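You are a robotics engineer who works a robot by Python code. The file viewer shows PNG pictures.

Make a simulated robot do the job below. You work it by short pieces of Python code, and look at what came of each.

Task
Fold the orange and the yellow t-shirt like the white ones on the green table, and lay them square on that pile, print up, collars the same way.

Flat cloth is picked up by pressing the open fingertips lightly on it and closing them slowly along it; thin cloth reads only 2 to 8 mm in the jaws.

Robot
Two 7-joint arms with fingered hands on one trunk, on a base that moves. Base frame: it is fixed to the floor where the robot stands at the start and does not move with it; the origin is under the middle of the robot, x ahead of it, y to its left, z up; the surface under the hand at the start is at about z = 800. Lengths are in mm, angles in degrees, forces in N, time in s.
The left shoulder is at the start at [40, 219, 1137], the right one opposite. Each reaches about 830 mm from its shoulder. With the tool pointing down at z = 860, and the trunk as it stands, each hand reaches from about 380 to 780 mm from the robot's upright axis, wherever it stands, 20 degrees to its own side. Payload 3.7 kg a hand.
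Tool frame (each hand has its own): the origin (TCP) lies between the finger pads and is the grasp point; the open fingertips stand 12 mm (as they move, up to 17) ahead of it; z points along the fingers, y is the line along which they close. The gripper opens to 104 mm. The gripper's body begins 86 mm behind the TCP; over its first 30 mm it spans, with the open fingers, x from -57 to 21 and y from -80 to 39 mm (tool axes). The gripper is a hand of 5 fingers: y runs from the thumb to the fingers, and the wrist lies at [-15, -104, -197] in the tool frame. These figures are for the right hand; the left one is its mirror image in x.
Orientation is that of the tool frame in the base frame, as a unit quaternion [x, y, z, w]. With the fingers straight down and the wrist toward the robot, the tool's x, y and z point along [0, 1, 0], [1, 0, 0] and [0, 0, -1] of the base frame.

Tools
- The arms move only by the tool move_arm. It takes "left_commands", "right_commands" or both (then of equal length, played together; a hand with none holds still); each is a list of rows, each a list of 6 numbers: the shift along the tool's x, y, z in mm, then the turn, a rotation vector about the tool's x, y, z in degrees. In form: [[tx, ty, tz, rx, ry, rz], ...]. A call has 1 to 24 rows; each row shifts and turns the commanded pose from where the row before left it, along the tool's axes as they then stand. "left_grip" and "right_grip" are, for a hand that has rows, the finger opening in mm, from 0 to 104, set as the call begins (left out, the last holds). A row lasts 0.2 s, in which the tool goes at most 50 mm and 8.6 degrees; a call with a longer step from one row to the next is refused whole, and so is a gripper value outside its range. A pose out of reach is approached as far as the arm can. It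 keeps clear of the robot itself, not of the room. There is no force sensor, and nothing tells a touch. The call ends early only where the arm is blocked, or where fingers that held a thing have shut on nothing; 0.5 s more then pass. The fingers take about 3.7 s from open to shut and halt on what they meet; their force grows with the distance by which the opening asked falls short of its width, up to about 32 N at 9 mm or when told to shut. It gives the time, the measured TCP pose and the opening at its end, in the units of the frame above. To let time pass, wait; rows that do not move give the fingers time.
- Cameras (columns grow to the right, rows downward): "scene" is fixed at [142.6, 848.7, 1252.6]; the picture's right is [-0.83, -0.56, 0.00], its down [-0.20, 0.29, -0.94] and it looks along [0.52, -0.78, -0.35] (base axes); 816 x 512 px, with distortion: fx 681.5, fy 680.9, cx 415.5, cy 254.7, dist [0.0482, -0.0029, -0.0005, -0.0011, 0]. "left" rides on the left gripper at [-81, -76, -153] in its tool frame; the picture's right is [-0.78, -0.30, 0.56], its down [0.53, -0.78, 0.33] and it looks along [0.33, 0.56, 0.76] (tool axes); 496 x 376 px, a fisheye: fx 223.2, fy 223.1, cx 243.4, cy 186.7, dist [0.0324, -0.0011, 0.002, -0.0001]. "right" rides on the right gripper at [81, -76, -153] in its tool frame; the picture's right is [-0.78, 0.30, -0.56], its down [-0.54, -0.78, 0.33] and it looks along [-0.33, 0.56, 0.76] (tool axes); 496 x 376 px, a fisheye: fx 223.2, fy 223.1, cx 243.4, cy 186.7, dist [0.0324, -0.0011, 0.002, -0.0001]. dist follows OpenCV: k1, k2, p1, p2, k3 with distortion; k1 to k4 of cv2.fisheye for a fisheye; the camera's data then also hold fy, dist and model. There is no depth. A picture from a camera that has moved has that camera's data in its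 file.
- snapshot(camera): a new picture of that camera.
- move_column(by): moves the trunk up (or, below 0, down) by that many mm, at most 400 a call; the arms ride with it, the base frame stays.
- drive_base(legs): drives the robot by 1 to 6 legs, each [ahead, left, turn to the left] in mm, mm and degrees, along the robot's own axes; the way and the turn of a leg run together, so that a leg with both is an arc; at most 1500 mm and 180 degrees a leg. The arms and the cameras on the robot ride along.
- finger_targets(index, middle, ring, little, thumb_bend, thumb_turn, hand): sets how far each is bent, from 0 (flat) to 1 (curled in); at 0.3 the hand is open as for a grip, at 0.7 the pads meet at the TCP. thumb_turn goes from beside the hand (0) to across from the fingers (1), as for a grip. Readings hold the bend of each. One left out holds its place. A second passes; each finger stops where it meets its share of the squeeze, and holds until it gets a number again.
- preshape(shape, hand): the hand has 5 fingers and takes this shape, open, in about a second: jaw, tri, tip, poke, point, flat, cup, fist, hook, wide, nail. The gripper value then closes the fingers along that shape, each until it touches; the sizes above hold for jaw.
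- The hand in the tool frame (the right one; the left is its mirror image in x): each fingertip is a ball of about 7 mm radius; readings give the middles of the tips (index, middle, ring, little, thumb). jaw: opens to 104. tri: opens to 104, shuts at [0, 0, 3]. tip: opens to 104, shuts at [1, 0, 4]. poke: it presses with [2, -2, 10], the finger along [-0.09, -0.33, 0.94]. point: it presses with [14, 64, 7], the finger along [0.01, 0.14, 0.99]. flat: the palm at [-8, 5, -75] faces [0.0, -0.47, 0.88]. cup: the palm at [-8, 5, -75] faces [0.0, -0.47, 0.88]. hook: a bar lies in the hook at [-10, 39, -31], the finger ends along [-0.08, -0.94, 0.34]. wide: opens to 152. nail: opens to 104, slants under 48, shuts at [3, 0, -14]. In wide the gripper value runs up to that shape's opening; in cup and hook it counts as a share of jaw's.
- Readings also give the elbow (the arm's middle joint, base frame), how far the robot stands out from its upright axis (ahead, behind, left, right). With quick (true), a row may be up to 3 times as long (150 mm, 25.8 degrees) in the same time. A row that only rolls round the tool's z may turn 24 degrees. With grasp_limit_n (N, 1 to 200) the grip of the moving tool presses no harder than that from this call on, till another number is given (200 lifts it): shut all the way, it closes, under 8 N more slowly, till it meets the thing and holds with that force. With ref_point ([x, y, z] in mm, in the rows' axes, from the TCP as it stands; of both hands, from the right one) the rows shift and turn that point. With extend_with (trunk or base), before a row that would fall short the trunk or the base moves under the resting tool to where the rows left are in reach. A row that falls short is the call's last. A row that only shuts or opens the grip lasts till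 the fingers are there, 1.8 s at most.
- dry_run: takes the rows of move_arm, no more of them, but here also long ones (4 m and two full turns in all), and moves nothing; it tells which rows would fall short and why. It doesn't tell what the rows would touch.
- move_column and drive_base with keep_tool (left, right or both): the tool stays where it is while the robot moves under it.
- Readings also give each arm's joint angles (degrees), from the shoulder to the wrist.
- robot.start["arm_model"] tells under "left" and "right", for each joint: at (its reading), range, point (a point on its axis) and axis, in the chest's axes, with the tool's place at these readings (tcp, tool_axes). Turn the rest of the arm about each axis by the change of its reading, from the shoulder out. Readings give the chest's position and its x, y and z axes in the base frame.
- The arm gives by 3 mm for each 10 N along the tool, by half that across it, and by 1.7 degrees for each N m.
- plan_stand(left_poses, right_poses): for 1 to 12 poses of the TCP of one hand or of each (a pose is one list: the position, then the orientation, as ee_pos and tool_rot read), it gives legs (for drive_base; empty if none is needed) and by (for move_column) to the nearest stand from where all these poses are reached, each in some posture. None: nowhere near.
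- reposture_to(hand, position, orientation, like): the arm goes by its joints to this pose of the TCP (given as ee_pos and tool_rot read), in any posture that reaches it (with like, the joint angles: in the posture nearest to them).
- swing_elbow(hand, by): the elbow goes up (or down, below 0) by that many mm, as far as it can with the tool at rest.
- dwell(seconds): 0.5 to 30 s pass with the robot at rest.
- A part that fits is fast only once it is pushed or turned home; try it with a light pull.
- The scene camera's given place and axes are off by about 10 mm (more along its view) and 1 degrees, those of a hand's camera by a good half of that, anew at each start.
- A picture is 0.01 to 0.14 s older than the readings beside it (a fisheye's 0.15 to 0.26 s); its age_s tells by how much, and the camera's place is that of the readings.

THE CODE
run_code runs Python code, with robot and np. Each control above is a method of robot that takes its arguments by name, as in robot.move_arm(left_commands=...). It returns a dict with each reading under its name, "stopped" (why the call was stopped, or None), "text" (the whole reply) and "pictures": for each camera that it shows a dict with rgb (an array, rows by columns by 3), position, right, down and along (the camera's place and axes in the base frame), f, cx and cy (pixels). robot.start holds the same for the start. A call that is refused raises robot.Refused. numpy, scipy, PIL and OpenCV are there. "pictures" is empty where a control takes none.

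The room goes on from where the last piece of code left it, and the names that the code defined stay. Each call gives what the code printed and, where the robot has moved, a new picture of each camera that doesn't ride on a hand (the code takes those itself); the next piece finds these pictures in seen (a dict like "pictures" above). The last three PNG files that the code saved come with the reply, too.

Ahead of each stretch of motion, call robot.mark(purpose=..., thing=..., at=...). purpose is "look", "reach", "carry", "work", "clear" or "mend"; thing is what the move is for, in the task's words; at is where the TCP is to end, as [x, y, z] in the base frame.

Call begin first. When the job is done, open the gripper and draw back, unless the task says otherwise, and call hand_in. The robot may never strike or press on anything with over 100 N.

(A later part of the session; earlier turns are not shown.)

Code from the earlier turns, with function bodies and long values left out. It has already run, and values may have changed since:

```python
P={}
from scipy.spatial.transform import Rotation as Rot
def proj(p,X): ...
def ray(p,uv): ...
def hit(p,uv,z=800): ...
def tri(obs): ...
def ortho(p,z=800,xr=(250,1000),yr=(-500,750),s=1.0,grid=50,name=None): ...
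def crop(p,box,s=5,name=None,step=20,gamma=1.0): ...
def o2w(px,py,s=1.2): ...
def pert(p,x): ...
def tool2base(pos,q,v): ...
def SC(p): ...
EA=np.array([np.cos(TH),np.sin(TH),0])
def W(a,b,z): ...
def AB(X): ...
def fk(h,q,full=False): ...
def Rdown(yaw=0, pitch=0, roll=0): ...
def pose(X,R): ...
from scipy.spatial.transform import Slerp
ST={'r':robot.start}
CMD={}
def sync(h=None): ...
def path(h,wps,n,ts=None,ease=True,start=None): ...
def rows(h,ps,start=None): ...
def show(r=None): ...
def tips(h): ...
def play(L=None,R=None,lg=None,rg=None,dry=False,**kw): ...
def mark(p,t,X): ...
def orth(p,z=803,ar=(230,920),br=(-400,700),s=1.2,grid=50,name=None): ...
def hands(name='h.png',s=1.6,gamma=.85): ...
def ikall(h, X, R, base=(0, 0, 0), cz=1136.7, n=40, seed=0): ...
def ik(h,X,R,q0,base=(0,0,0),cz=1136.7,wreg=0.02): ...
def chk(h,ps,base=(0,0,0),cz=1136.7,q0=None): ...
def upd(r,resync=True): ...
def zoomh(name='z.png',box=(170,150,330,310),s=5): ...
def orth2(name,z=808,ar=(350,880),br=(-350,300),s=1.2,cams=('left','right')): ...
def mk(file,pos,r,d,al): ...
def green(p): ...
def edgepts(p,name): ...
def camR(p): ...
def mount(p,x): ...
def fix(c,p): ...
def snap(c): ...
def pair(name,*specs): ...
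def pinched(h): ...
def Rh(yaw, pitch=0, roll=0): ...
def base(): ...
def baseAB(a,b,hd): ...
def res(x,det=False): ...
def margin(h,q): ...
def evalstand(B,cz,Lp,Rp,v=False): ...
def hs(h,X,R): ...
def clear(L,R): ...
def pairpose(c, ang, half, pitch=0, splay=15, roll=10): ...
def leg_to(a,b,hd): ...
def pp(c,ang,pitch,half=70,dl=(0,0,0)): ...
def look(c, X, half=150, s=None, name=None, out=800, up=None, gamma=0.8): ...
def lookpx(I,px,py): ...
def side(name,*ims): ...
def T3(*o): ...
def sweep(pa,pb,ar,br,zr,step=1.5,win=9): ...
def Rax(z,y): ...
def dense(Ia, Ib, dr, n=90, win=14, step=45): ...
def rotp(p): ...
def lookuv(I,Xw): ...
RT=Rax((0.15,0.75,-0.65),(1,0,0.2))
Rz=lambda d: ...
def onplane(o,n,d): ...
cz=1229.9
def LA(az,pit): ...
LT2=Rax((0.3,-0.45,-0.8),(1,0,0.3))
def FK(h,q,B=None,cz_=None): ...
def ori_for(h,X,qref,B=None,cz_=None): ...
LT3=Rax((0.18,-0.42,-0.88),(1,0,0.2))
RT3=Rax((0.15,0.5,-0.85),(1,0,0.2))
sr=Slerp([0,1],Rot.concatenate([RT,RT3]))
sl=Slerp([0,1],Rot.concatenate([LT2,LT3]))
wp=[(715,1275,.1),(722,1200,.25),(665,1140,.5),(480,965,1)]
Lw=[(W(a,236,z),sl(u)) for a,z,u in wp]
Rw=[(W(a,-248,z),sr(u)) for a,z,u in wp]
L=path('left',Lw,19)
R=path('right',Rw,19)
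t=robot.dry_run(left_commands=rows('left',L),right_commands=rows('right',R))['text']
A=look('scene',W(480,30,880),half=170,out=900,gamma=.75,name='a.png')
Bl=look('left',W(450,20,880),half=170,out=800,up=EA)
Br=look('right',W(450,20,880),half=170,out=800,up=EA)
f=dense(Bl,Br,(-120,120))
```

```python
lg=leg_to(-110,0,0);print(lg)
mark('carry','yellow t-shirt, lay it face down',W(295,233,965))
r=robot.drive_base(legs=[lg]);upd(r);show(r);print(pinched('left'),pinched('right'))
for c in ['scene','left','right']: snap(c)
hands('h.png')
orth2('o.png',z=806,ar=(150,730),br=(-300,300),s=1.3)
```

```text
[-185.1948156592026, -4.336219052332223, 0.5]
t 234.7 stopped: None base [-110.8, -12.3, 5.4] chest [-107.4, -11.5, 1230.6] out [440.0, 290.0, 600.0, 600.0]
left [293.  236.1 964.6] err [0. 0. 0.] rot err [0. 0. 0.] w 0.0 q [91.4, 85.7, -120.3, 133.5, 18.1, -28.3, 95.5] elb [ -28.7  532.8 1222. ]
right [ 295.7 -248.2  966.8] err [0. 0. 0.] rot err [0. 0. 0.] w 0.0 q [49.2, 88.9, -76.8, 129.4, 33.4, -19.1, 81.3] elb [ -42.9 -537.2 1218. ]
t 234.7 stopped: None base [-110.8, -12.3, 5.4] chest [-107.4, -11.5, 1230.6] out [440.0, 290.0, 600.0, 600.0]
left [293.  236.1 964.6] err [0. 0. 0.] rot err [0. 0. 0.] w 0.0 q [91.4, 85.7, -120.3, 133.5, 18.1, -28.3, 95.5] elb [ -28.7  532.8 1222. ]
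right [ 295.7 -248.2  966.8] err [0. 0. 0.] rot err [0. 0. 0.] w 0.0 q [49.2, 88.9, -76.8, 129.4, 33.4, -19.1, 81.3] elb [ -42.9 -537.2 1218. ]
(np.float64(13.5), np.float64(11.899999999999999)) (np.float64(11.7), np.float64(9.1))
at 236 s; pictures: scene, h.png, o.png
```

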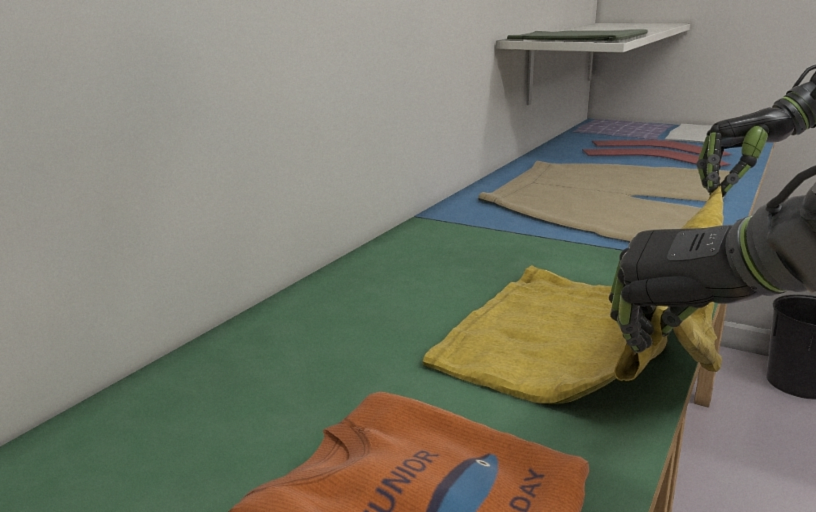

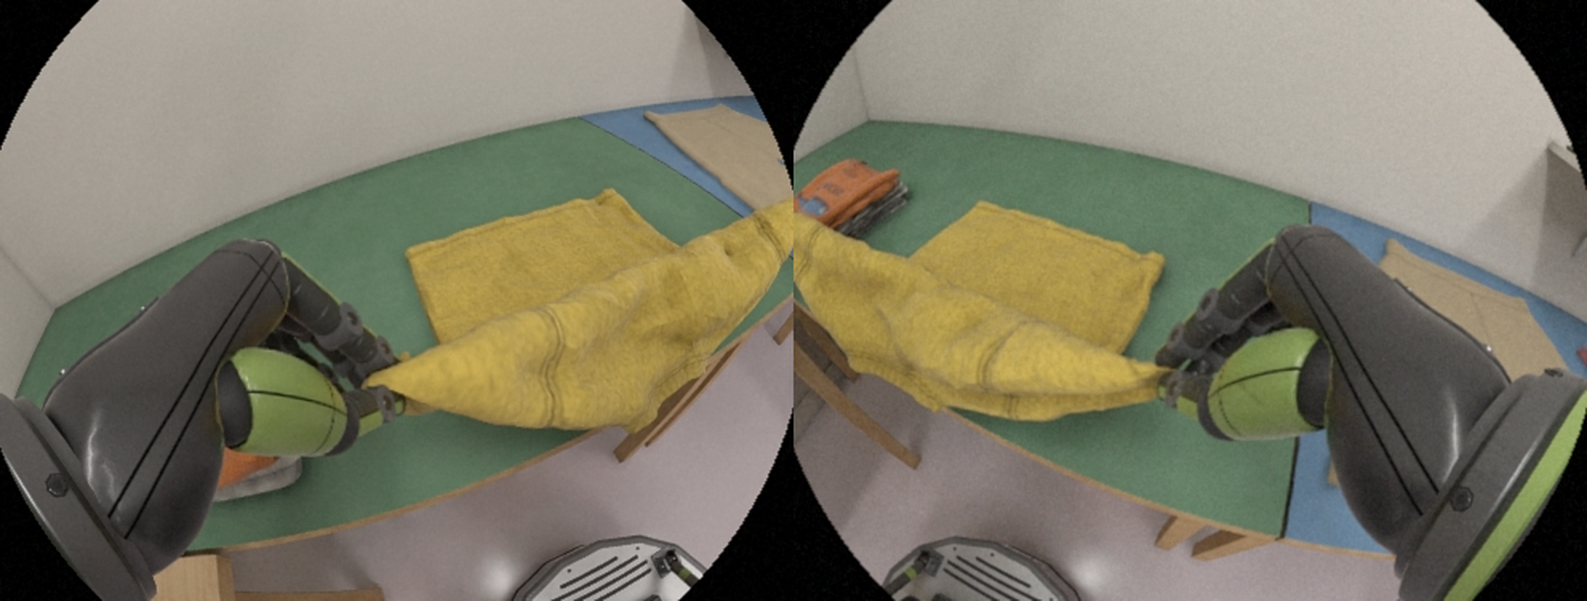

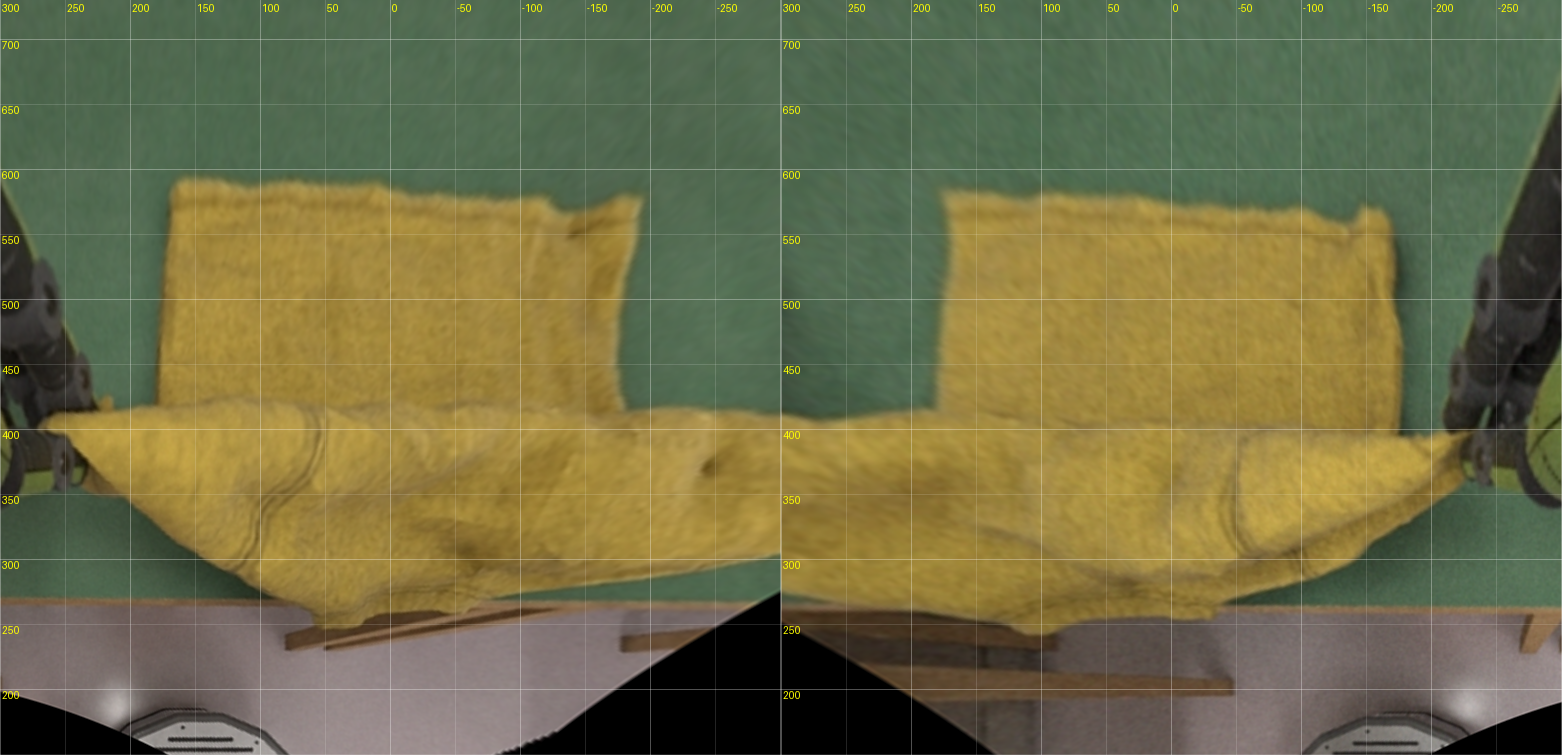

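```python
Bs=base()
wp=[(262,920),(243,834)]
L=path('left',[(W(a,236,z),CMD['left'][1]) for a,z in wp],8);R=path('right',[(W(a,-248,z),CMD['right'][1]) for a,z in wp],8)
t=robot.dry_run(left_commands=rows('left',L),right_commands=rows('right',R))['text'];print(t[:600])
if 'every row' in t:
    mark('carry','yellow t-shirt, lay it face down',L[-1][0])
    play(L,R)
    print(pinched('left'),pinched('right'))
    hands('h.png');snap('scene')
    orth2('o.png',z=806,ar=(150,730),br=(-300,300),s=1.3)
```

```text
every row is in reach
left fingertips at the last pose, as now bent (base frame): [[228.0, 250.0, 832.0], [226.0, 264.0, 826.0], [222.0, 281.0, 822.0], [221.0, 300.0, 827.0], [214.0, 255.0, 828.0]]
right fingertips at the last pose, as now bent (base frame): [[268.0, -218.0, 834.0], [268.0, -233.0, 825.0], [268.0, -248.0, 820.0], [272.0, -268.0, 823.0], [257.0, -225.0, 829.0]]
t 238.3 stopped: None base [-110.8, -12.3, 5.4] chest [-106.0, -11.3, 1230.5] out [390.0, 290.0, 600.0, 600.0]
left [243.4 235.6 833.8] err [ 0.4 -0.4 -0.2] rot err [ 0.  -0.  -0.1] w 0.0 q [61.6, 77.0, -119.7, 123.6, -39.6, -32.7, 140.7] elb [   3.5  522.9 1179.9]
right [ 243.5 -248.1  833.3] err [ 0.5 -0.1 -0.7] rot err [0. 0. 0.] w 0.0 q [26.0, 80.6, -80.2, 119.5, -46.1, -19.0, 145.4] elb [ -31.2 -530.2 1168.1]
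(np.float64(13.5), np.float64(11.899999999999999)) (np.float64(11.7), np.float64(9.1))
at 239 s; pictures: scene, h.png, o.png
```

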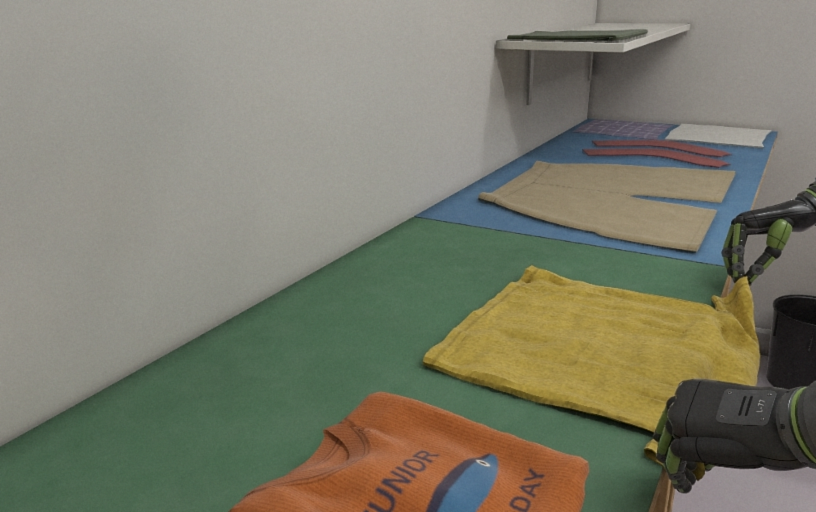

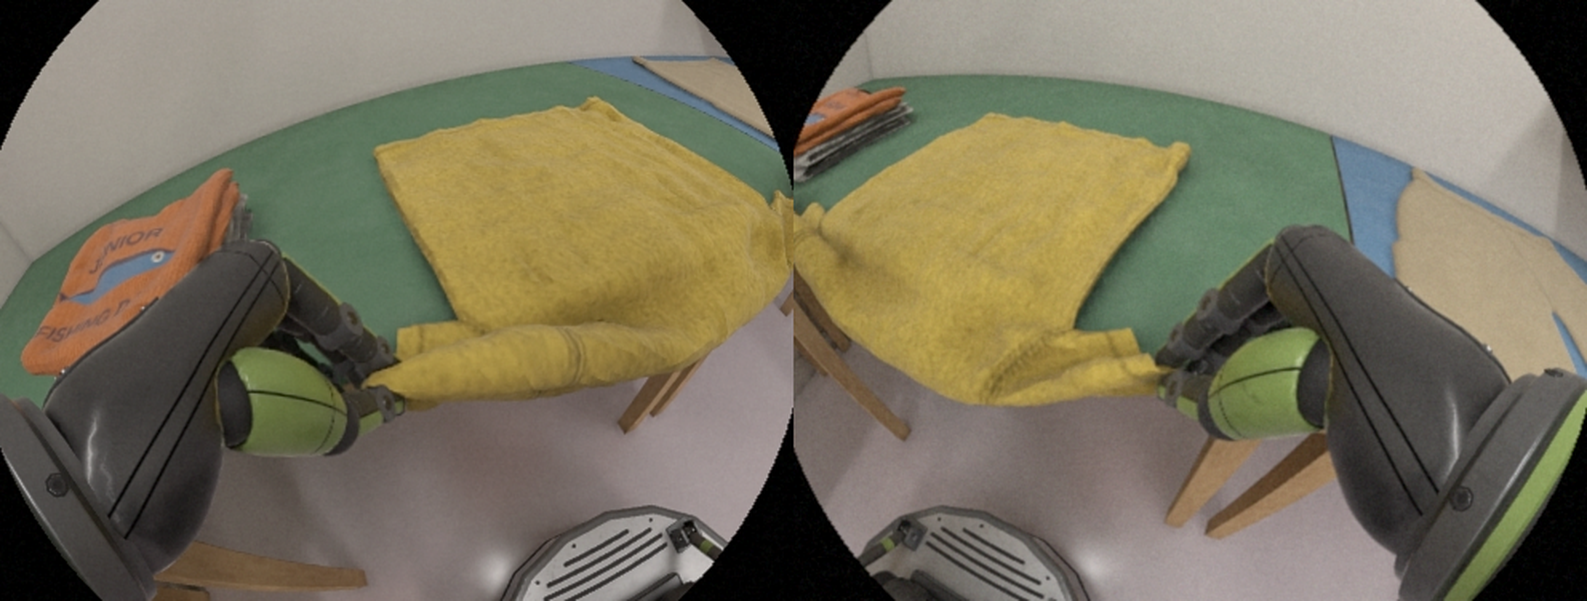

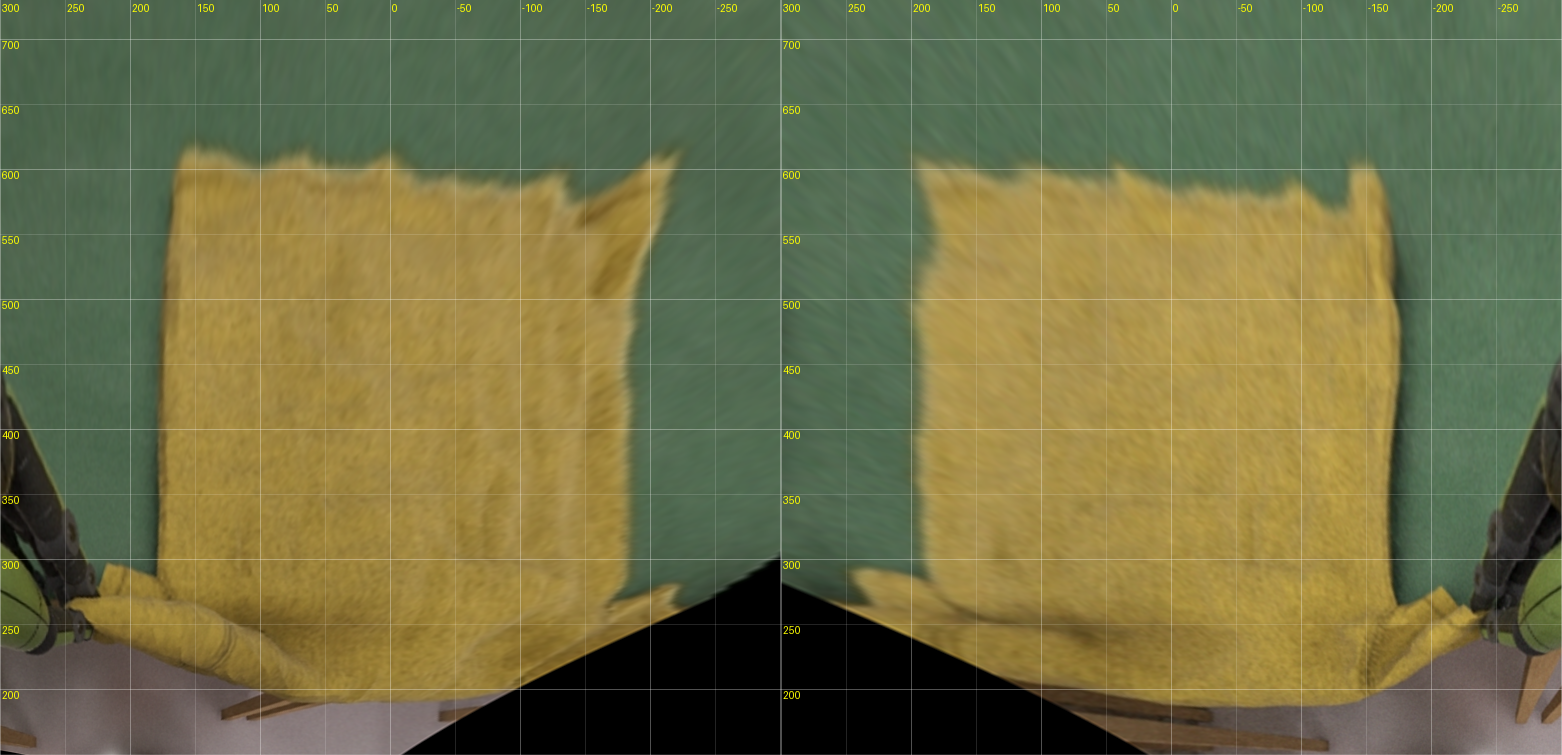

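```python
orth(P['scene'],z=805,ar=(240,700),br=(-300,300),s=2,name='o.png')
RLh=Rdown(-12,0,0)
X0,R0=CMD['left']
Lw=[(X0+R0.apply([0,0,-35]),R0),(W(400,205,905),Slerp([0,1],Rot.concatenate([R0,RLh]))(.55)),(W(565,152,862),RLh)]
L=[CMD['left']]*3+path('left',Lw,13)
chk('left',L[4::4]+[(W(578,150,809),RLh)],Bs,cz)
play(L+path('left',[(W(578,150,809),RLh)],3,start=L[-1]),dry=True)
```

```text
left [237.6 250.6 869.3] [  52.   85. -103.  128.  -27.  -26.  127.] err 0.0 elbow [ -39.  531. 1198.]
left [369.2 214.  903.7] [  75.   64. -103.  115.   31.  -36.   79.] err 0.0 elbow [  74.  495. 1188.]
left [498.2 174.3 889.8] [ 77.  39. -98.  81.  54. -40.  52.] err 0.0 elbow [ 178.  403. 1170.]
left [578. 150. 809.] [ 67.  12. -88.  33.  70. -34.  16.] err 0.0 elbow [ 217.  268. 1111.]
left_commands 19 max step 43.2 3.1
every row is in reach
left fingertips at the last pose, as now bent (base frame): [[568.0, 195.0, 803.0], [568.0, 210.0, 804.0], [567.0, 227.0, 808.0], [570.0, 242.0, 820.0], [555.0, 203.0, 804.0]]
at 239 s; pictures: scene, o.png
```

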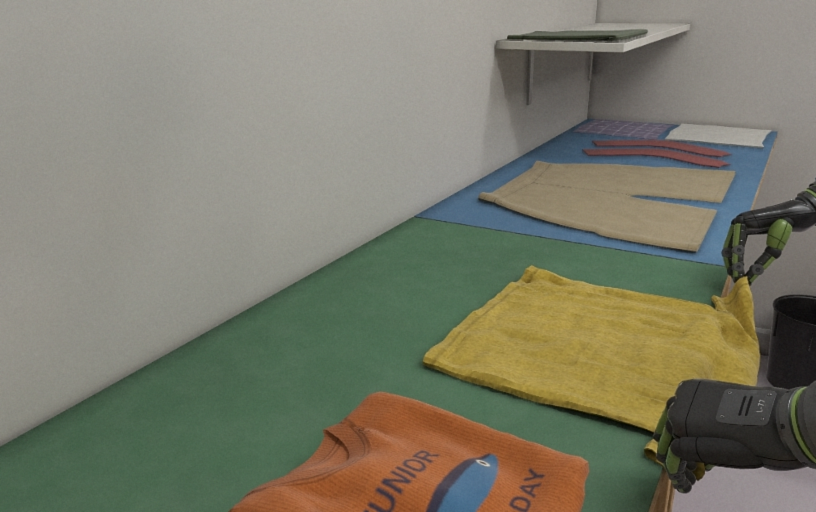

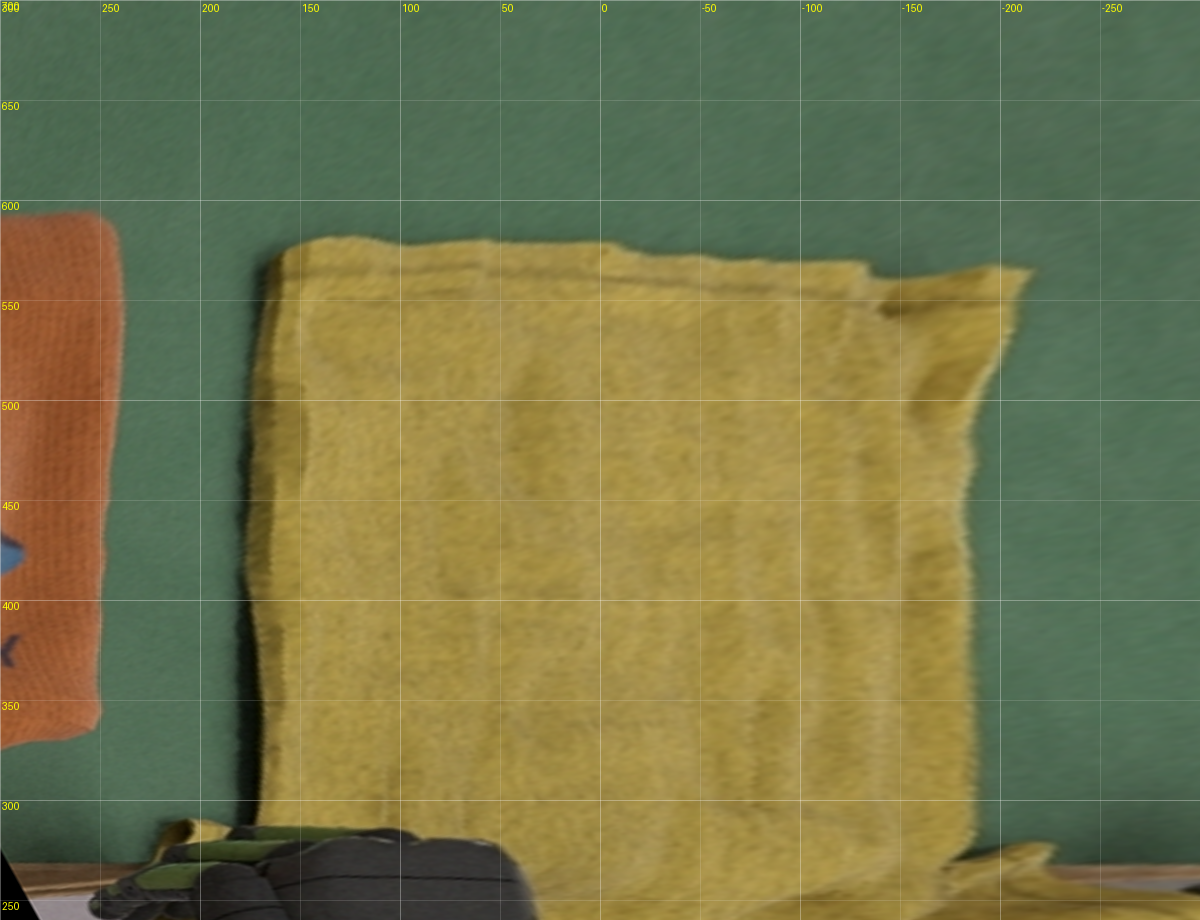

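```python
Lw[-1]=(W(566,148,858),RLh)
L=[CMD['left']]*3+path('left',Lw,13)
mark('reach','yellow t-shirt, left hem corner',Lw[-1][0])
play(L,lg=34)
hands('h.png');snap('scene')
orth2('o.png',z=805,ar=(450,680),br=(20,260),s=3,cams=('left','scene'))
```

```text
t 244.3 stopped: None base [-110.8, -12.3, 5.4] chest [-104.1, -12.3, 1229.8] out [740.0, 290.0, 380.0, 600.0]
left [567.6 148.3 857.5] err [ 1.6  0.3 -0.5] rot err [-0.1  0.1 -0.1] w 32.8 q [84.3, 19.0, -119.7, 53.3, 80.9, -28.4, 37.9] elb [ 234.3  306.2 1190. ]
right [ 244.  -248.8  833.4] err [ 1.  -0.8 -0.6] rot err [ 0.1 -0.1  0.1] w 0.0 q [25.5, 80.9, -79.7, 119.9, -45.9, -19.2, 145.0] elb [ -32.3 -530.1 1168.8]
at 244 s; pictures: scene, h.png, o.png
```

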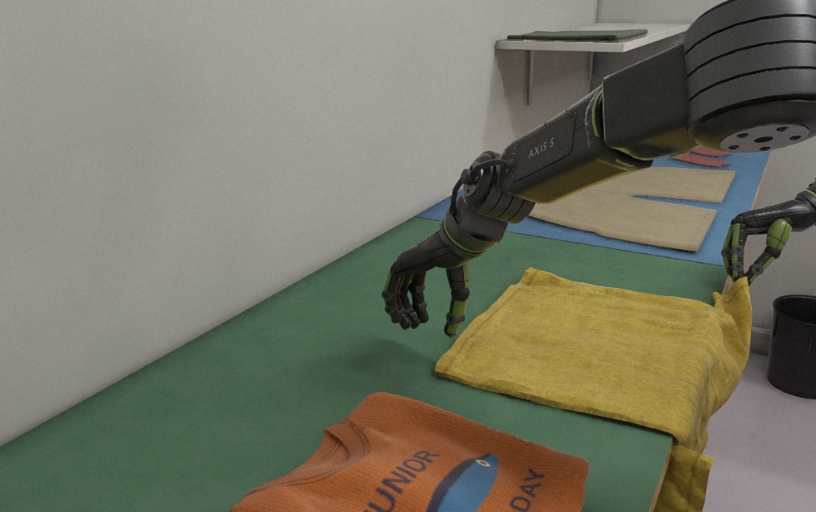

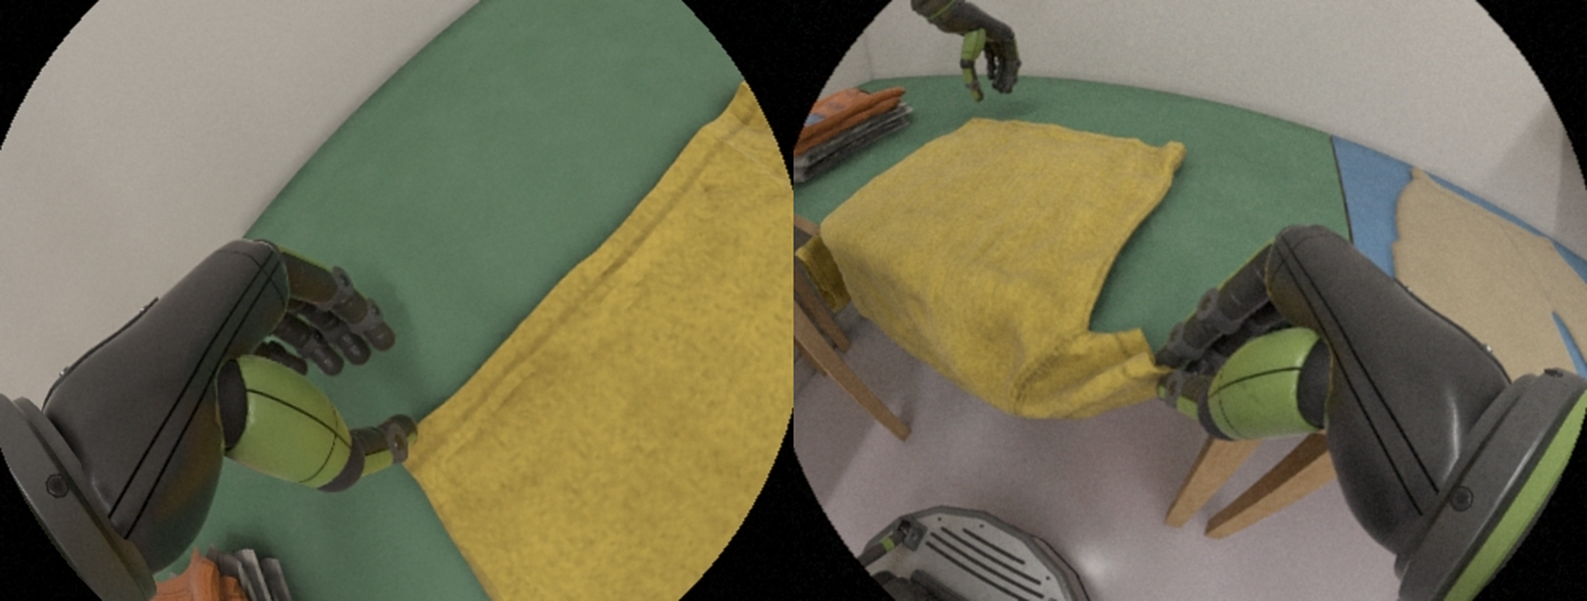

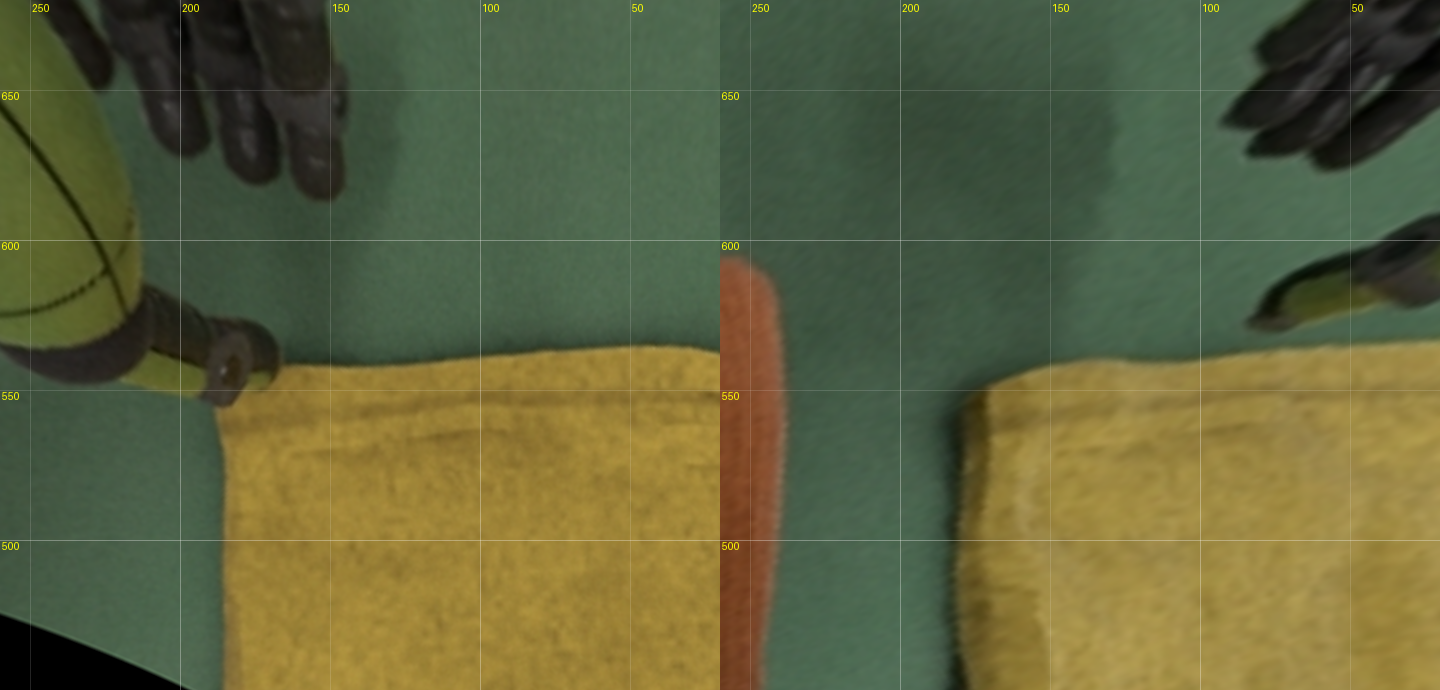

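```python
RLh=Rdown(-5,0,0)
G=W(541,159,809.5)
L=path('left',[(W(545,157,828),RLh),(G,RLh)],5)
mark('reach','yellow t-shirt, left hem corner',G)
play(L);tips('left')
snap('left');look('left',G,half=70,out=700,name='c.png');
```

```text
t 245.8 stopped: None base [-110.9, -12.3, 5.4] chest [-106.1, -12.8, 1230.5] out [710.0, 290.0, 390.0, 600.0]
left [542.9 158.5 814.5] err [ 1.9 -0.5  5. ] rot err [0.  0.  0.1] w 33.5 q [80.2, 20.4, -120.3, 57.4, 62.3, -29.7, 60.6] elb [ 228.8  313.1 1170. ]
right [ 242.9 -249.2  833.6] err [-0.1 -1.2 -0.4] rot err [ 0.1 -0.1  0.1] w 0.0 q [25.6, 80.7, -79.8, 119.7, -45.8, -19.1, 144.9] elb [ -32.3 -530.1 1168.8]
left tool [[-5.6, 24.2, 4.1], [10.8, 23.7, 3.8], [26.9, 24.3, 0.1], [42.4, 25.9, -11.4], [-0.3, -24.1, 3.2]] bend [0.57, 0.57, 0.57, 0.57, 0.57, 1.0]
   ab [[566.6, 150.8, 810.4], [567.5, 167.2, 810.7], [569.5, 183.2, 814.4], [572.4, 198.5, 825.9], [518.9, 160.2, 811.3]]
at 246 s; pictures: scene, c.png
```

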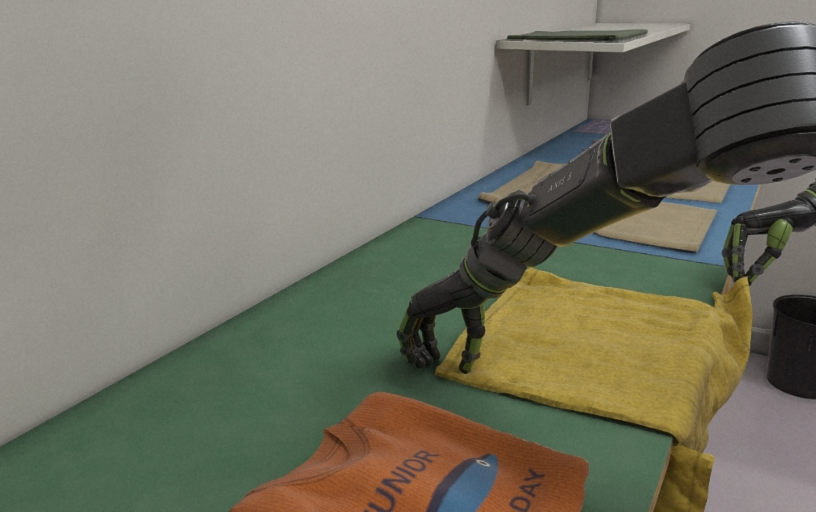

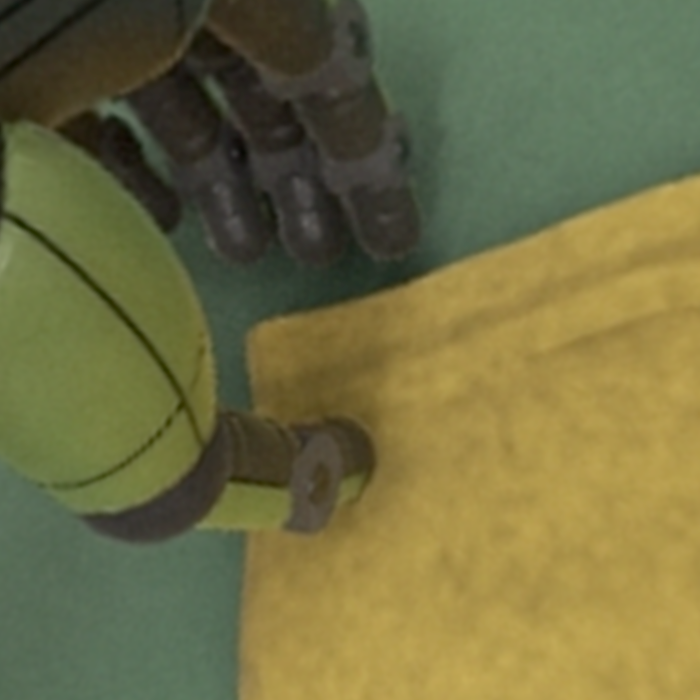

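```python
R1=Rdown(-5,-4,0)
G2=G+W(-16,1,0)
L=[(G+W(-1,0,-.5),R1)]+path('left',[(G2,Rdown(-5,-2,0))],5,ease=False,start=(G+W(-1,0,-.5),R1));L+=[L[-1]]*2
play(L,lg=0,grasp_limit_n=12);tips('left');print(pinched('left'))
snap('left');look('left',G2,half=70,out=700,name='c.png');
```

```text
t 248.2 stopped: None base [-110.9, -12.3, 5.4] chest [-105.1, -13.0, 1229.6] out [680.0, 290.0, 400.0, 600.0]
left [528.8 159.1 815. ] err [ 3.8 -0.9  5.5] rot err [ 0.1 -0.1  0.1] w 0.0 q [82.3, 21.5, -122.7, 61.7, 63.2, -30.7, 62.5] elb [ 228.3  320.1 1179.1]
right [ 243.3 -249.2  833.4] err [ 0.3 -1.2 -0.6] rot err [ 0.1 -0.1  0.1] w 0.0 q [25.7, 80.8, -79.8, 119.9, -45.5, -19.1, 144.7] elb [ -32.3 -530.1 1168.8]
left tool [[-5.9, 6.5, 5.0], [11.7, 4.3, 5.5], [26.7, 0.9, 0.3], [42.7, 1.4, -11.6], [-0.3, -7.9, 3.7]] bend [0.66, 0.7, 0.72, 0.72, 0.7, 1.0]
   ab [[534.6, 152.7, 809.8], [534.0, 170.4, 809.4], [532.0, 185.6, 814.7], [534.3, 201.5, 826.6], [520.8, 159.5, 811.6]]
(np.float64(14.4), np.float64(12.2))
at 248 s; pictures: scene, c.png
```

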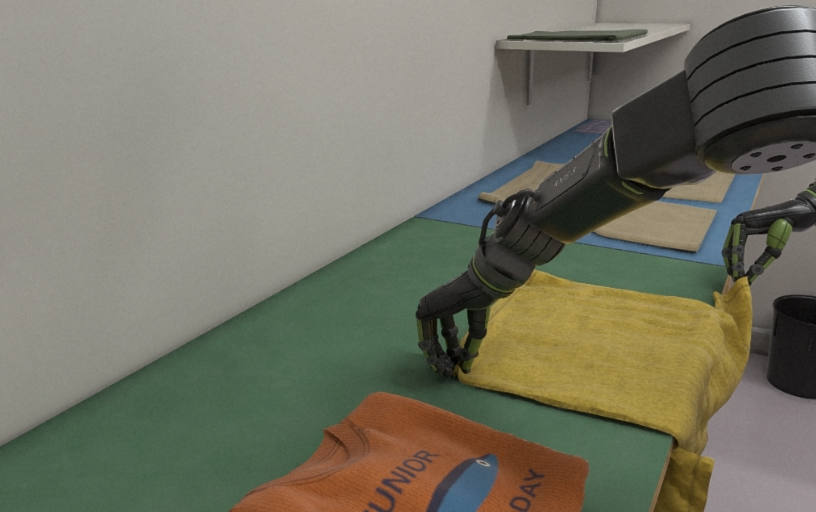

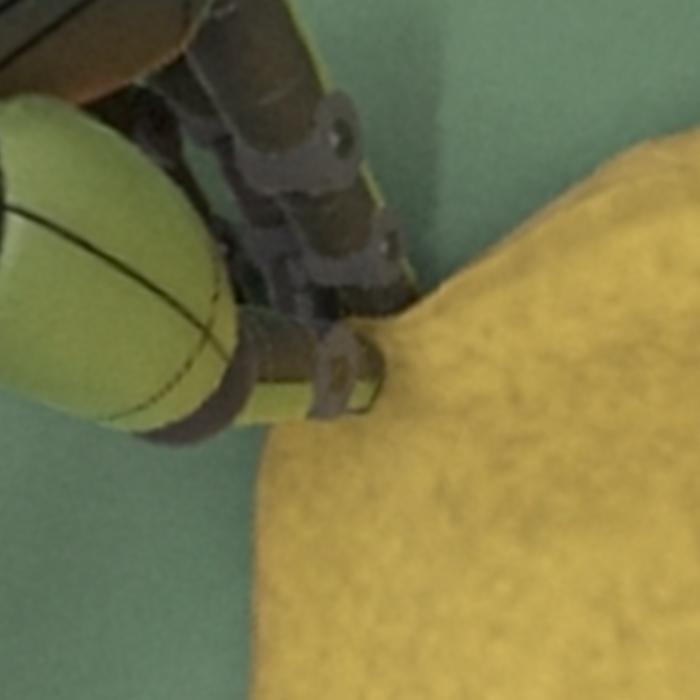

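```python
RRh=Rdown(5,0,0)
X0,R0=CMD['right']
Rw=[(X0+R0.apply([0,0,-35]),R0),(W(400,-205,905),Slerp([0,1],Rot.concatenate([R0,RRh]))(.55)),(W(540,-140,862),RRh)]
R=[CMD['right']]*3+path('right',Rw,13)
t=robot.dry_run(right_commands=rows('right',R))['text'];print(t[:100])
if 'every row' in t:
    mark('reach','yellow t-shirt, right hem corner',Rw[-1][0])
    play(None,R,rg=34)
    hands('h.png');snap('scene')
    orth2('o.png',z=805,ar=(420,650),br=(-240,-40),s=2.6,cams=('left','right','scene'))
```

```text
every row is in reach
right fingertips at the last pose, as now bent (base frame): [[554.0, -85.0, 8
t 252.8 stopped: None base [-110.9, -12.3, 5.4] chest [-103.7, -11.6, 1230.6] out [710.0, 290.0, 400.0, 410.0]
left [528.8 159.2 814.9] err [ 3.8 -0.8  5.4] rot err [-0.1 -0.1  0.1] w 0.0 q [82.3, 21.7, -122.7, 62.2, 62.2, -30.8, 63.7] elb [ 228.3  319.8 1180.1]
right [ 540.5 -140.8  861.3] err [ 0.5 -0.8 -0.7] rot err [-0.   0.2  0.2] w 35.6 q [72.5, 25.7, -92.3, 66.0, 49.9, -47.6, 51.9] elb [ 214.6 -339.6 1142. ]
at 253 s; pictures: scene, h.png, o.png
```

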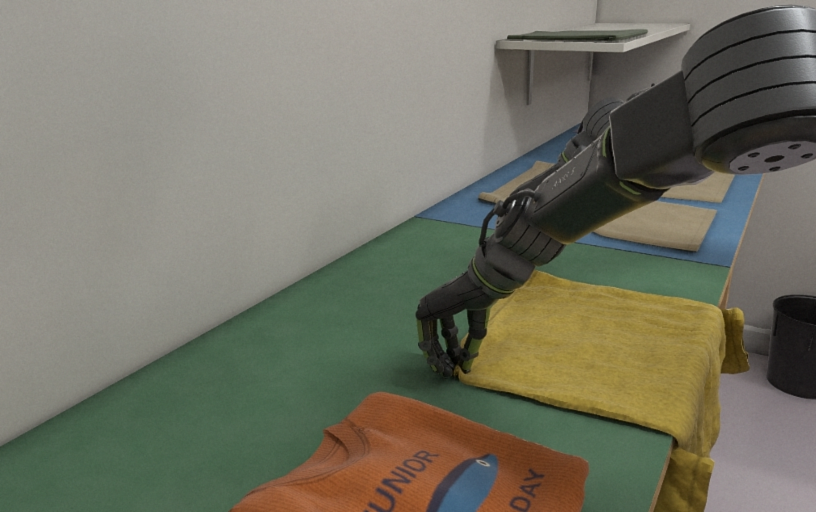

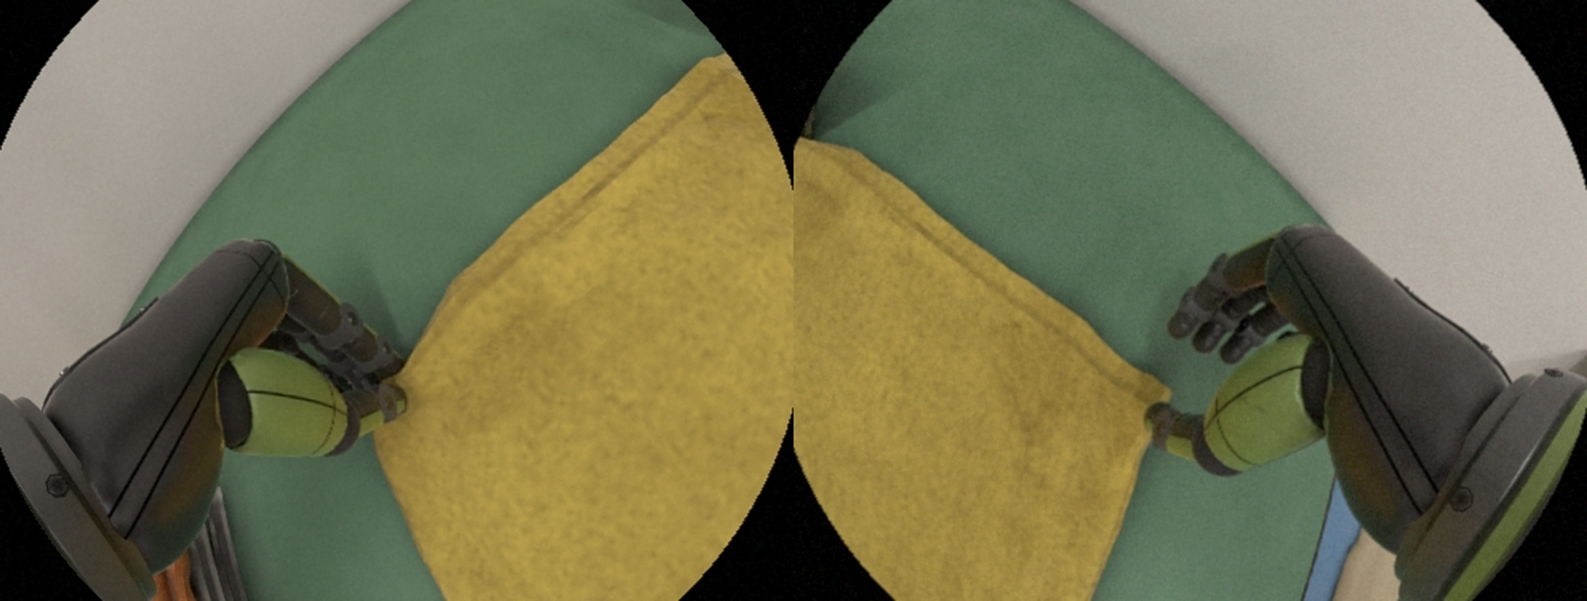

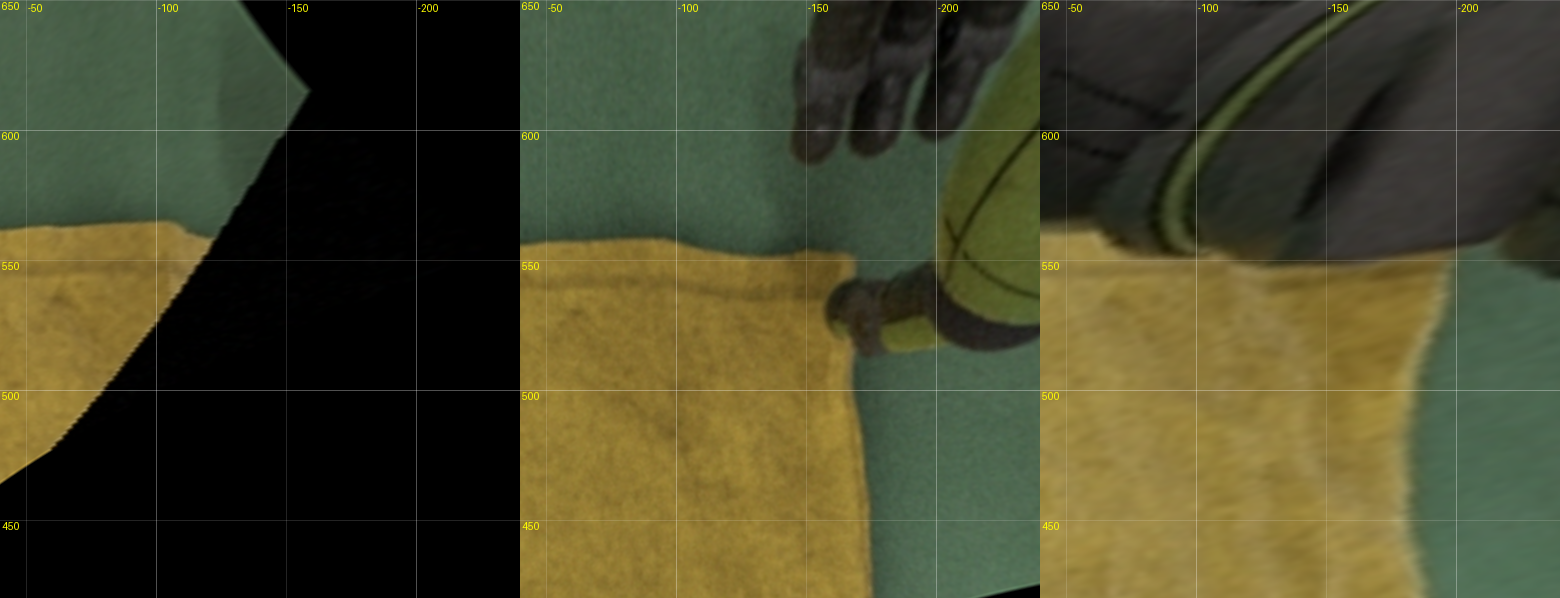

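```python
R1=Rdown(3,-4,0)
G=W(535,-143,808.5)
R=path('right',[(W(536,-143,828),R1),(G,R1)],5)
mark('reach','yellow t-shirt, right hem corner',G)
play(None,R);tips('right')
G2=G+W(-16,-1,0)
R=path('right',[(G2,Rdown(3,-2,0))],5,ease=False);R+=[R[-1]]*2
if ST['r']['right_ee_pos'][2]-808.5>1.5:
    play(None,R,rg=0,grasp_limit_n=12);tips('right');print(pinched('right'))
snap('right');look('right',G2,half=70,out=700,name='c.png');
```

```text
t 254.2 stopped: None base [-110.8, -12.3, 5.4] chest [-104.3, -11.5, 1230.9] out [710.0, 290.0, 400.0, 380.0]
left [528.7 159.2 814.9] err [ 3.7 -0.8  5.4] rot err [-0.1 -0.3  0.1] w 0.0 q [82.3, 21.6, -122.7, 62.0, 62.2, -30.7, 63.6] elb [ 228.3  319.8 1180.1]
right [ 536.9 -142.8  810.4] err [1.9 0.2 1.9] rot err [ 0.1 -0.4 -0.2] w 35.6 q [67.9, 21.1, -91.9, 56.2, 51.3, -45.1, 49.6] elb [ 213.7 -315.1 1117. ]
right tool [[6.1, 22.8, 2.8], [-11.3, 24.1, 4.0], [-28.2, 25.3, -0.3], [-43.4, 27.6, -12.4], [-0.1, -24.5, 3.6]] bend [0.58, 0.57, 0.57, 0.57, 0.56, 1.0]
   ab [[559.2, -135.6, 806.2], [561.3, -152.9, 804.9], [563.6, -169.7, 809.1], [567.4, -184.8, 821.0], [512.3, -144.1, 808.3]]
t 256.1 stopped: None base [-110.8, -12.3, 5.4] chest [-104.6, -11.3, 1229.5] out [680.0, 290.0, 400.0, 400.0]
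left [528.7 159.2 814.9] err [ 3.7 -0.8  5.4] rot err [-0.1 -0.3  0.1] w 0.0 q [82.4, 21.7, -122.7, 62.2, 62.3, -30.8, 63.5] elb [ 228.3  321.  1179.9]
right [ 520.9 -142.7  811.2] err [1.9 1.3 2.7] rot err [-0.  -0.2 -0.1] w 0.0 q [68.3, 24.7, -94.4, 64.4, 46.0, -45.8, 57.5] elb [ 209.2 -333.8 1119.1]
right tool [[5.8, 4.7, 5.1], [-11.0, 3.8, 4.4], [-27.0, 0.3, -0.6], [-43.0, 1.7, -12.7], [0.2, -11.2, 4.5]] bend [0.69, 0.7, 0.72, 0.72, 0.7, 1.0]
   ab [[525.1, -136.6, 806.0], [525.1, -153.5, 806.7], [522.6, -169.6, 811.8], [525.2, -185.5, 823.9], [509.5, -143.0, 807.1]]
(np.float64(15.899999999999999), np.float64(15.0))
at 257 s; pictures: scene, c.png
```

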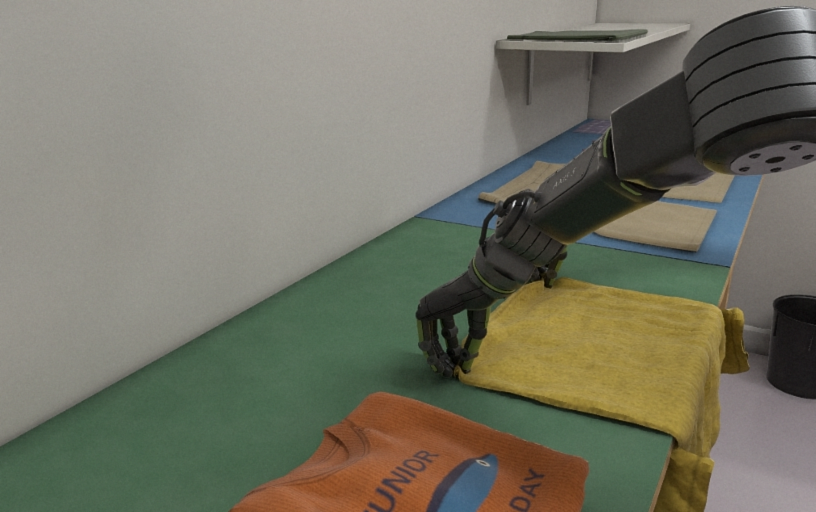

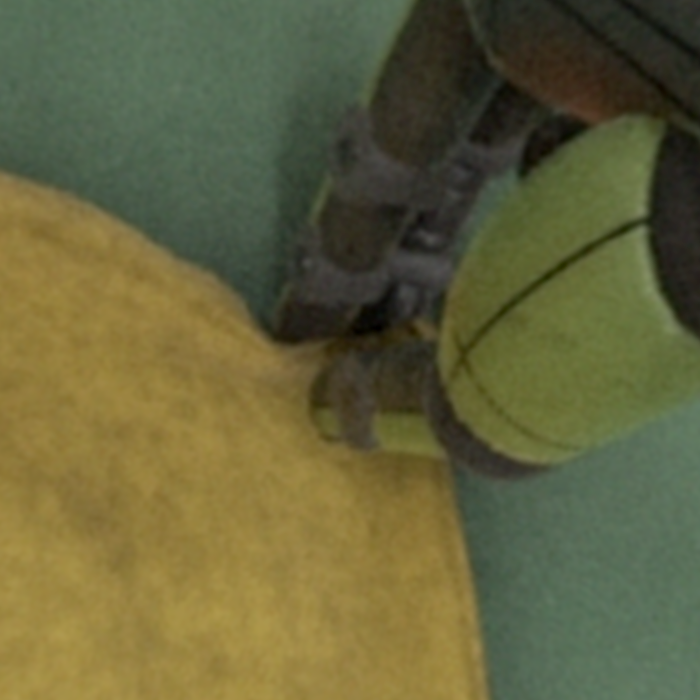

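```python
RL=Rdown(-5,3,0);RR=Rdown(5,3,0)
L=path('left',[(W(533,158,824),RL),(W(576,153,828),RL)],5);R=path('right',[(W(528,-146,822),RR),(W(570,-151,826),RR)],5)
t=robot.dry_run(left_commands=rows('left',L),right_commands=rows('right',R))['text'];print(t[:100])
if 'every row' in t:
    mark('work','yellow t-shirt, draw it flat onto the table',W(760,153,828))
    play(L,R);print(pinched('left'),pinched('right'))
    if min(pinched('left')[0],pinched('right')[0])>10:
        r=robot.drive_base(legs=[leg_to(72,-1,0)]);upd(r);print(pinched('left'),pinched('right'))
    hands('h.png');snap('scene')
    orth2('o.png',z=805,ar=(200,850),br=(-320,320),s=1.2,cams=('left','right'))
```

```text
every row is in reach
left fingertips at the last pose, as now bent (base frame): [[567.0, 197.0, 82
t 258.8 stopped: None base [-110.8, -12.3, 5.4] chest [-102.3, -11.1, 1230.2] out [730.0, 290.0, 370.0, 380.0]
left [577.1 152.8 826.5] err [ 1.1 -0.2 -1.5] rot err [0.1 0.2 0.1] w 0.0 q [81.1, 16.0, -122.8, 49.7, 67.8, -26.3, 57.1] elb [ 235.6  290.4 1172. ]
right [ 570.4 -150.9  823.6] err [ 0.4  0.1 -2.4] rot err [0.1 0.2 0.1] w 0.0 q [69.1, 21.0, -92.9, 52.9, 49.4, -37.8, 48.4] elb [ 216.7 -314.6 1120.9]
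(np.float64(14.4), np.float64(12.2)) (np.float64(15.3), np.float64(15.5))
t 261.2 stopped: None base [76.8, 7.5, 4.9] chest [82.9, 6.9, 1230.3] out [730.0, 290.0, 370.0, 380.0]
left [763.6 150.6 826.5] err [0. 0. 0.] rot err [0. 0. 0.] w 0.0 q [81.1, 16.0, -122.8, 49.7, 67.7, -26.3, 57.2] elb [ 422.5  289.7 1172. ]
right [ 755.3 -152.3  824. ] err [0. 0. 0.] rot err [0. 0. 0.] w 0.0 q [69.1, 21.0, -92.9, 53.0, 49.3, -37.9, 48.5] elb [ 400.5 -314.7 1121.9]
(np.float64(14.4), np.float64(12.2)) (np.float64(15.3), np.float64(15.5))
at 262 s; pictures: scene, h.png, o.png
```

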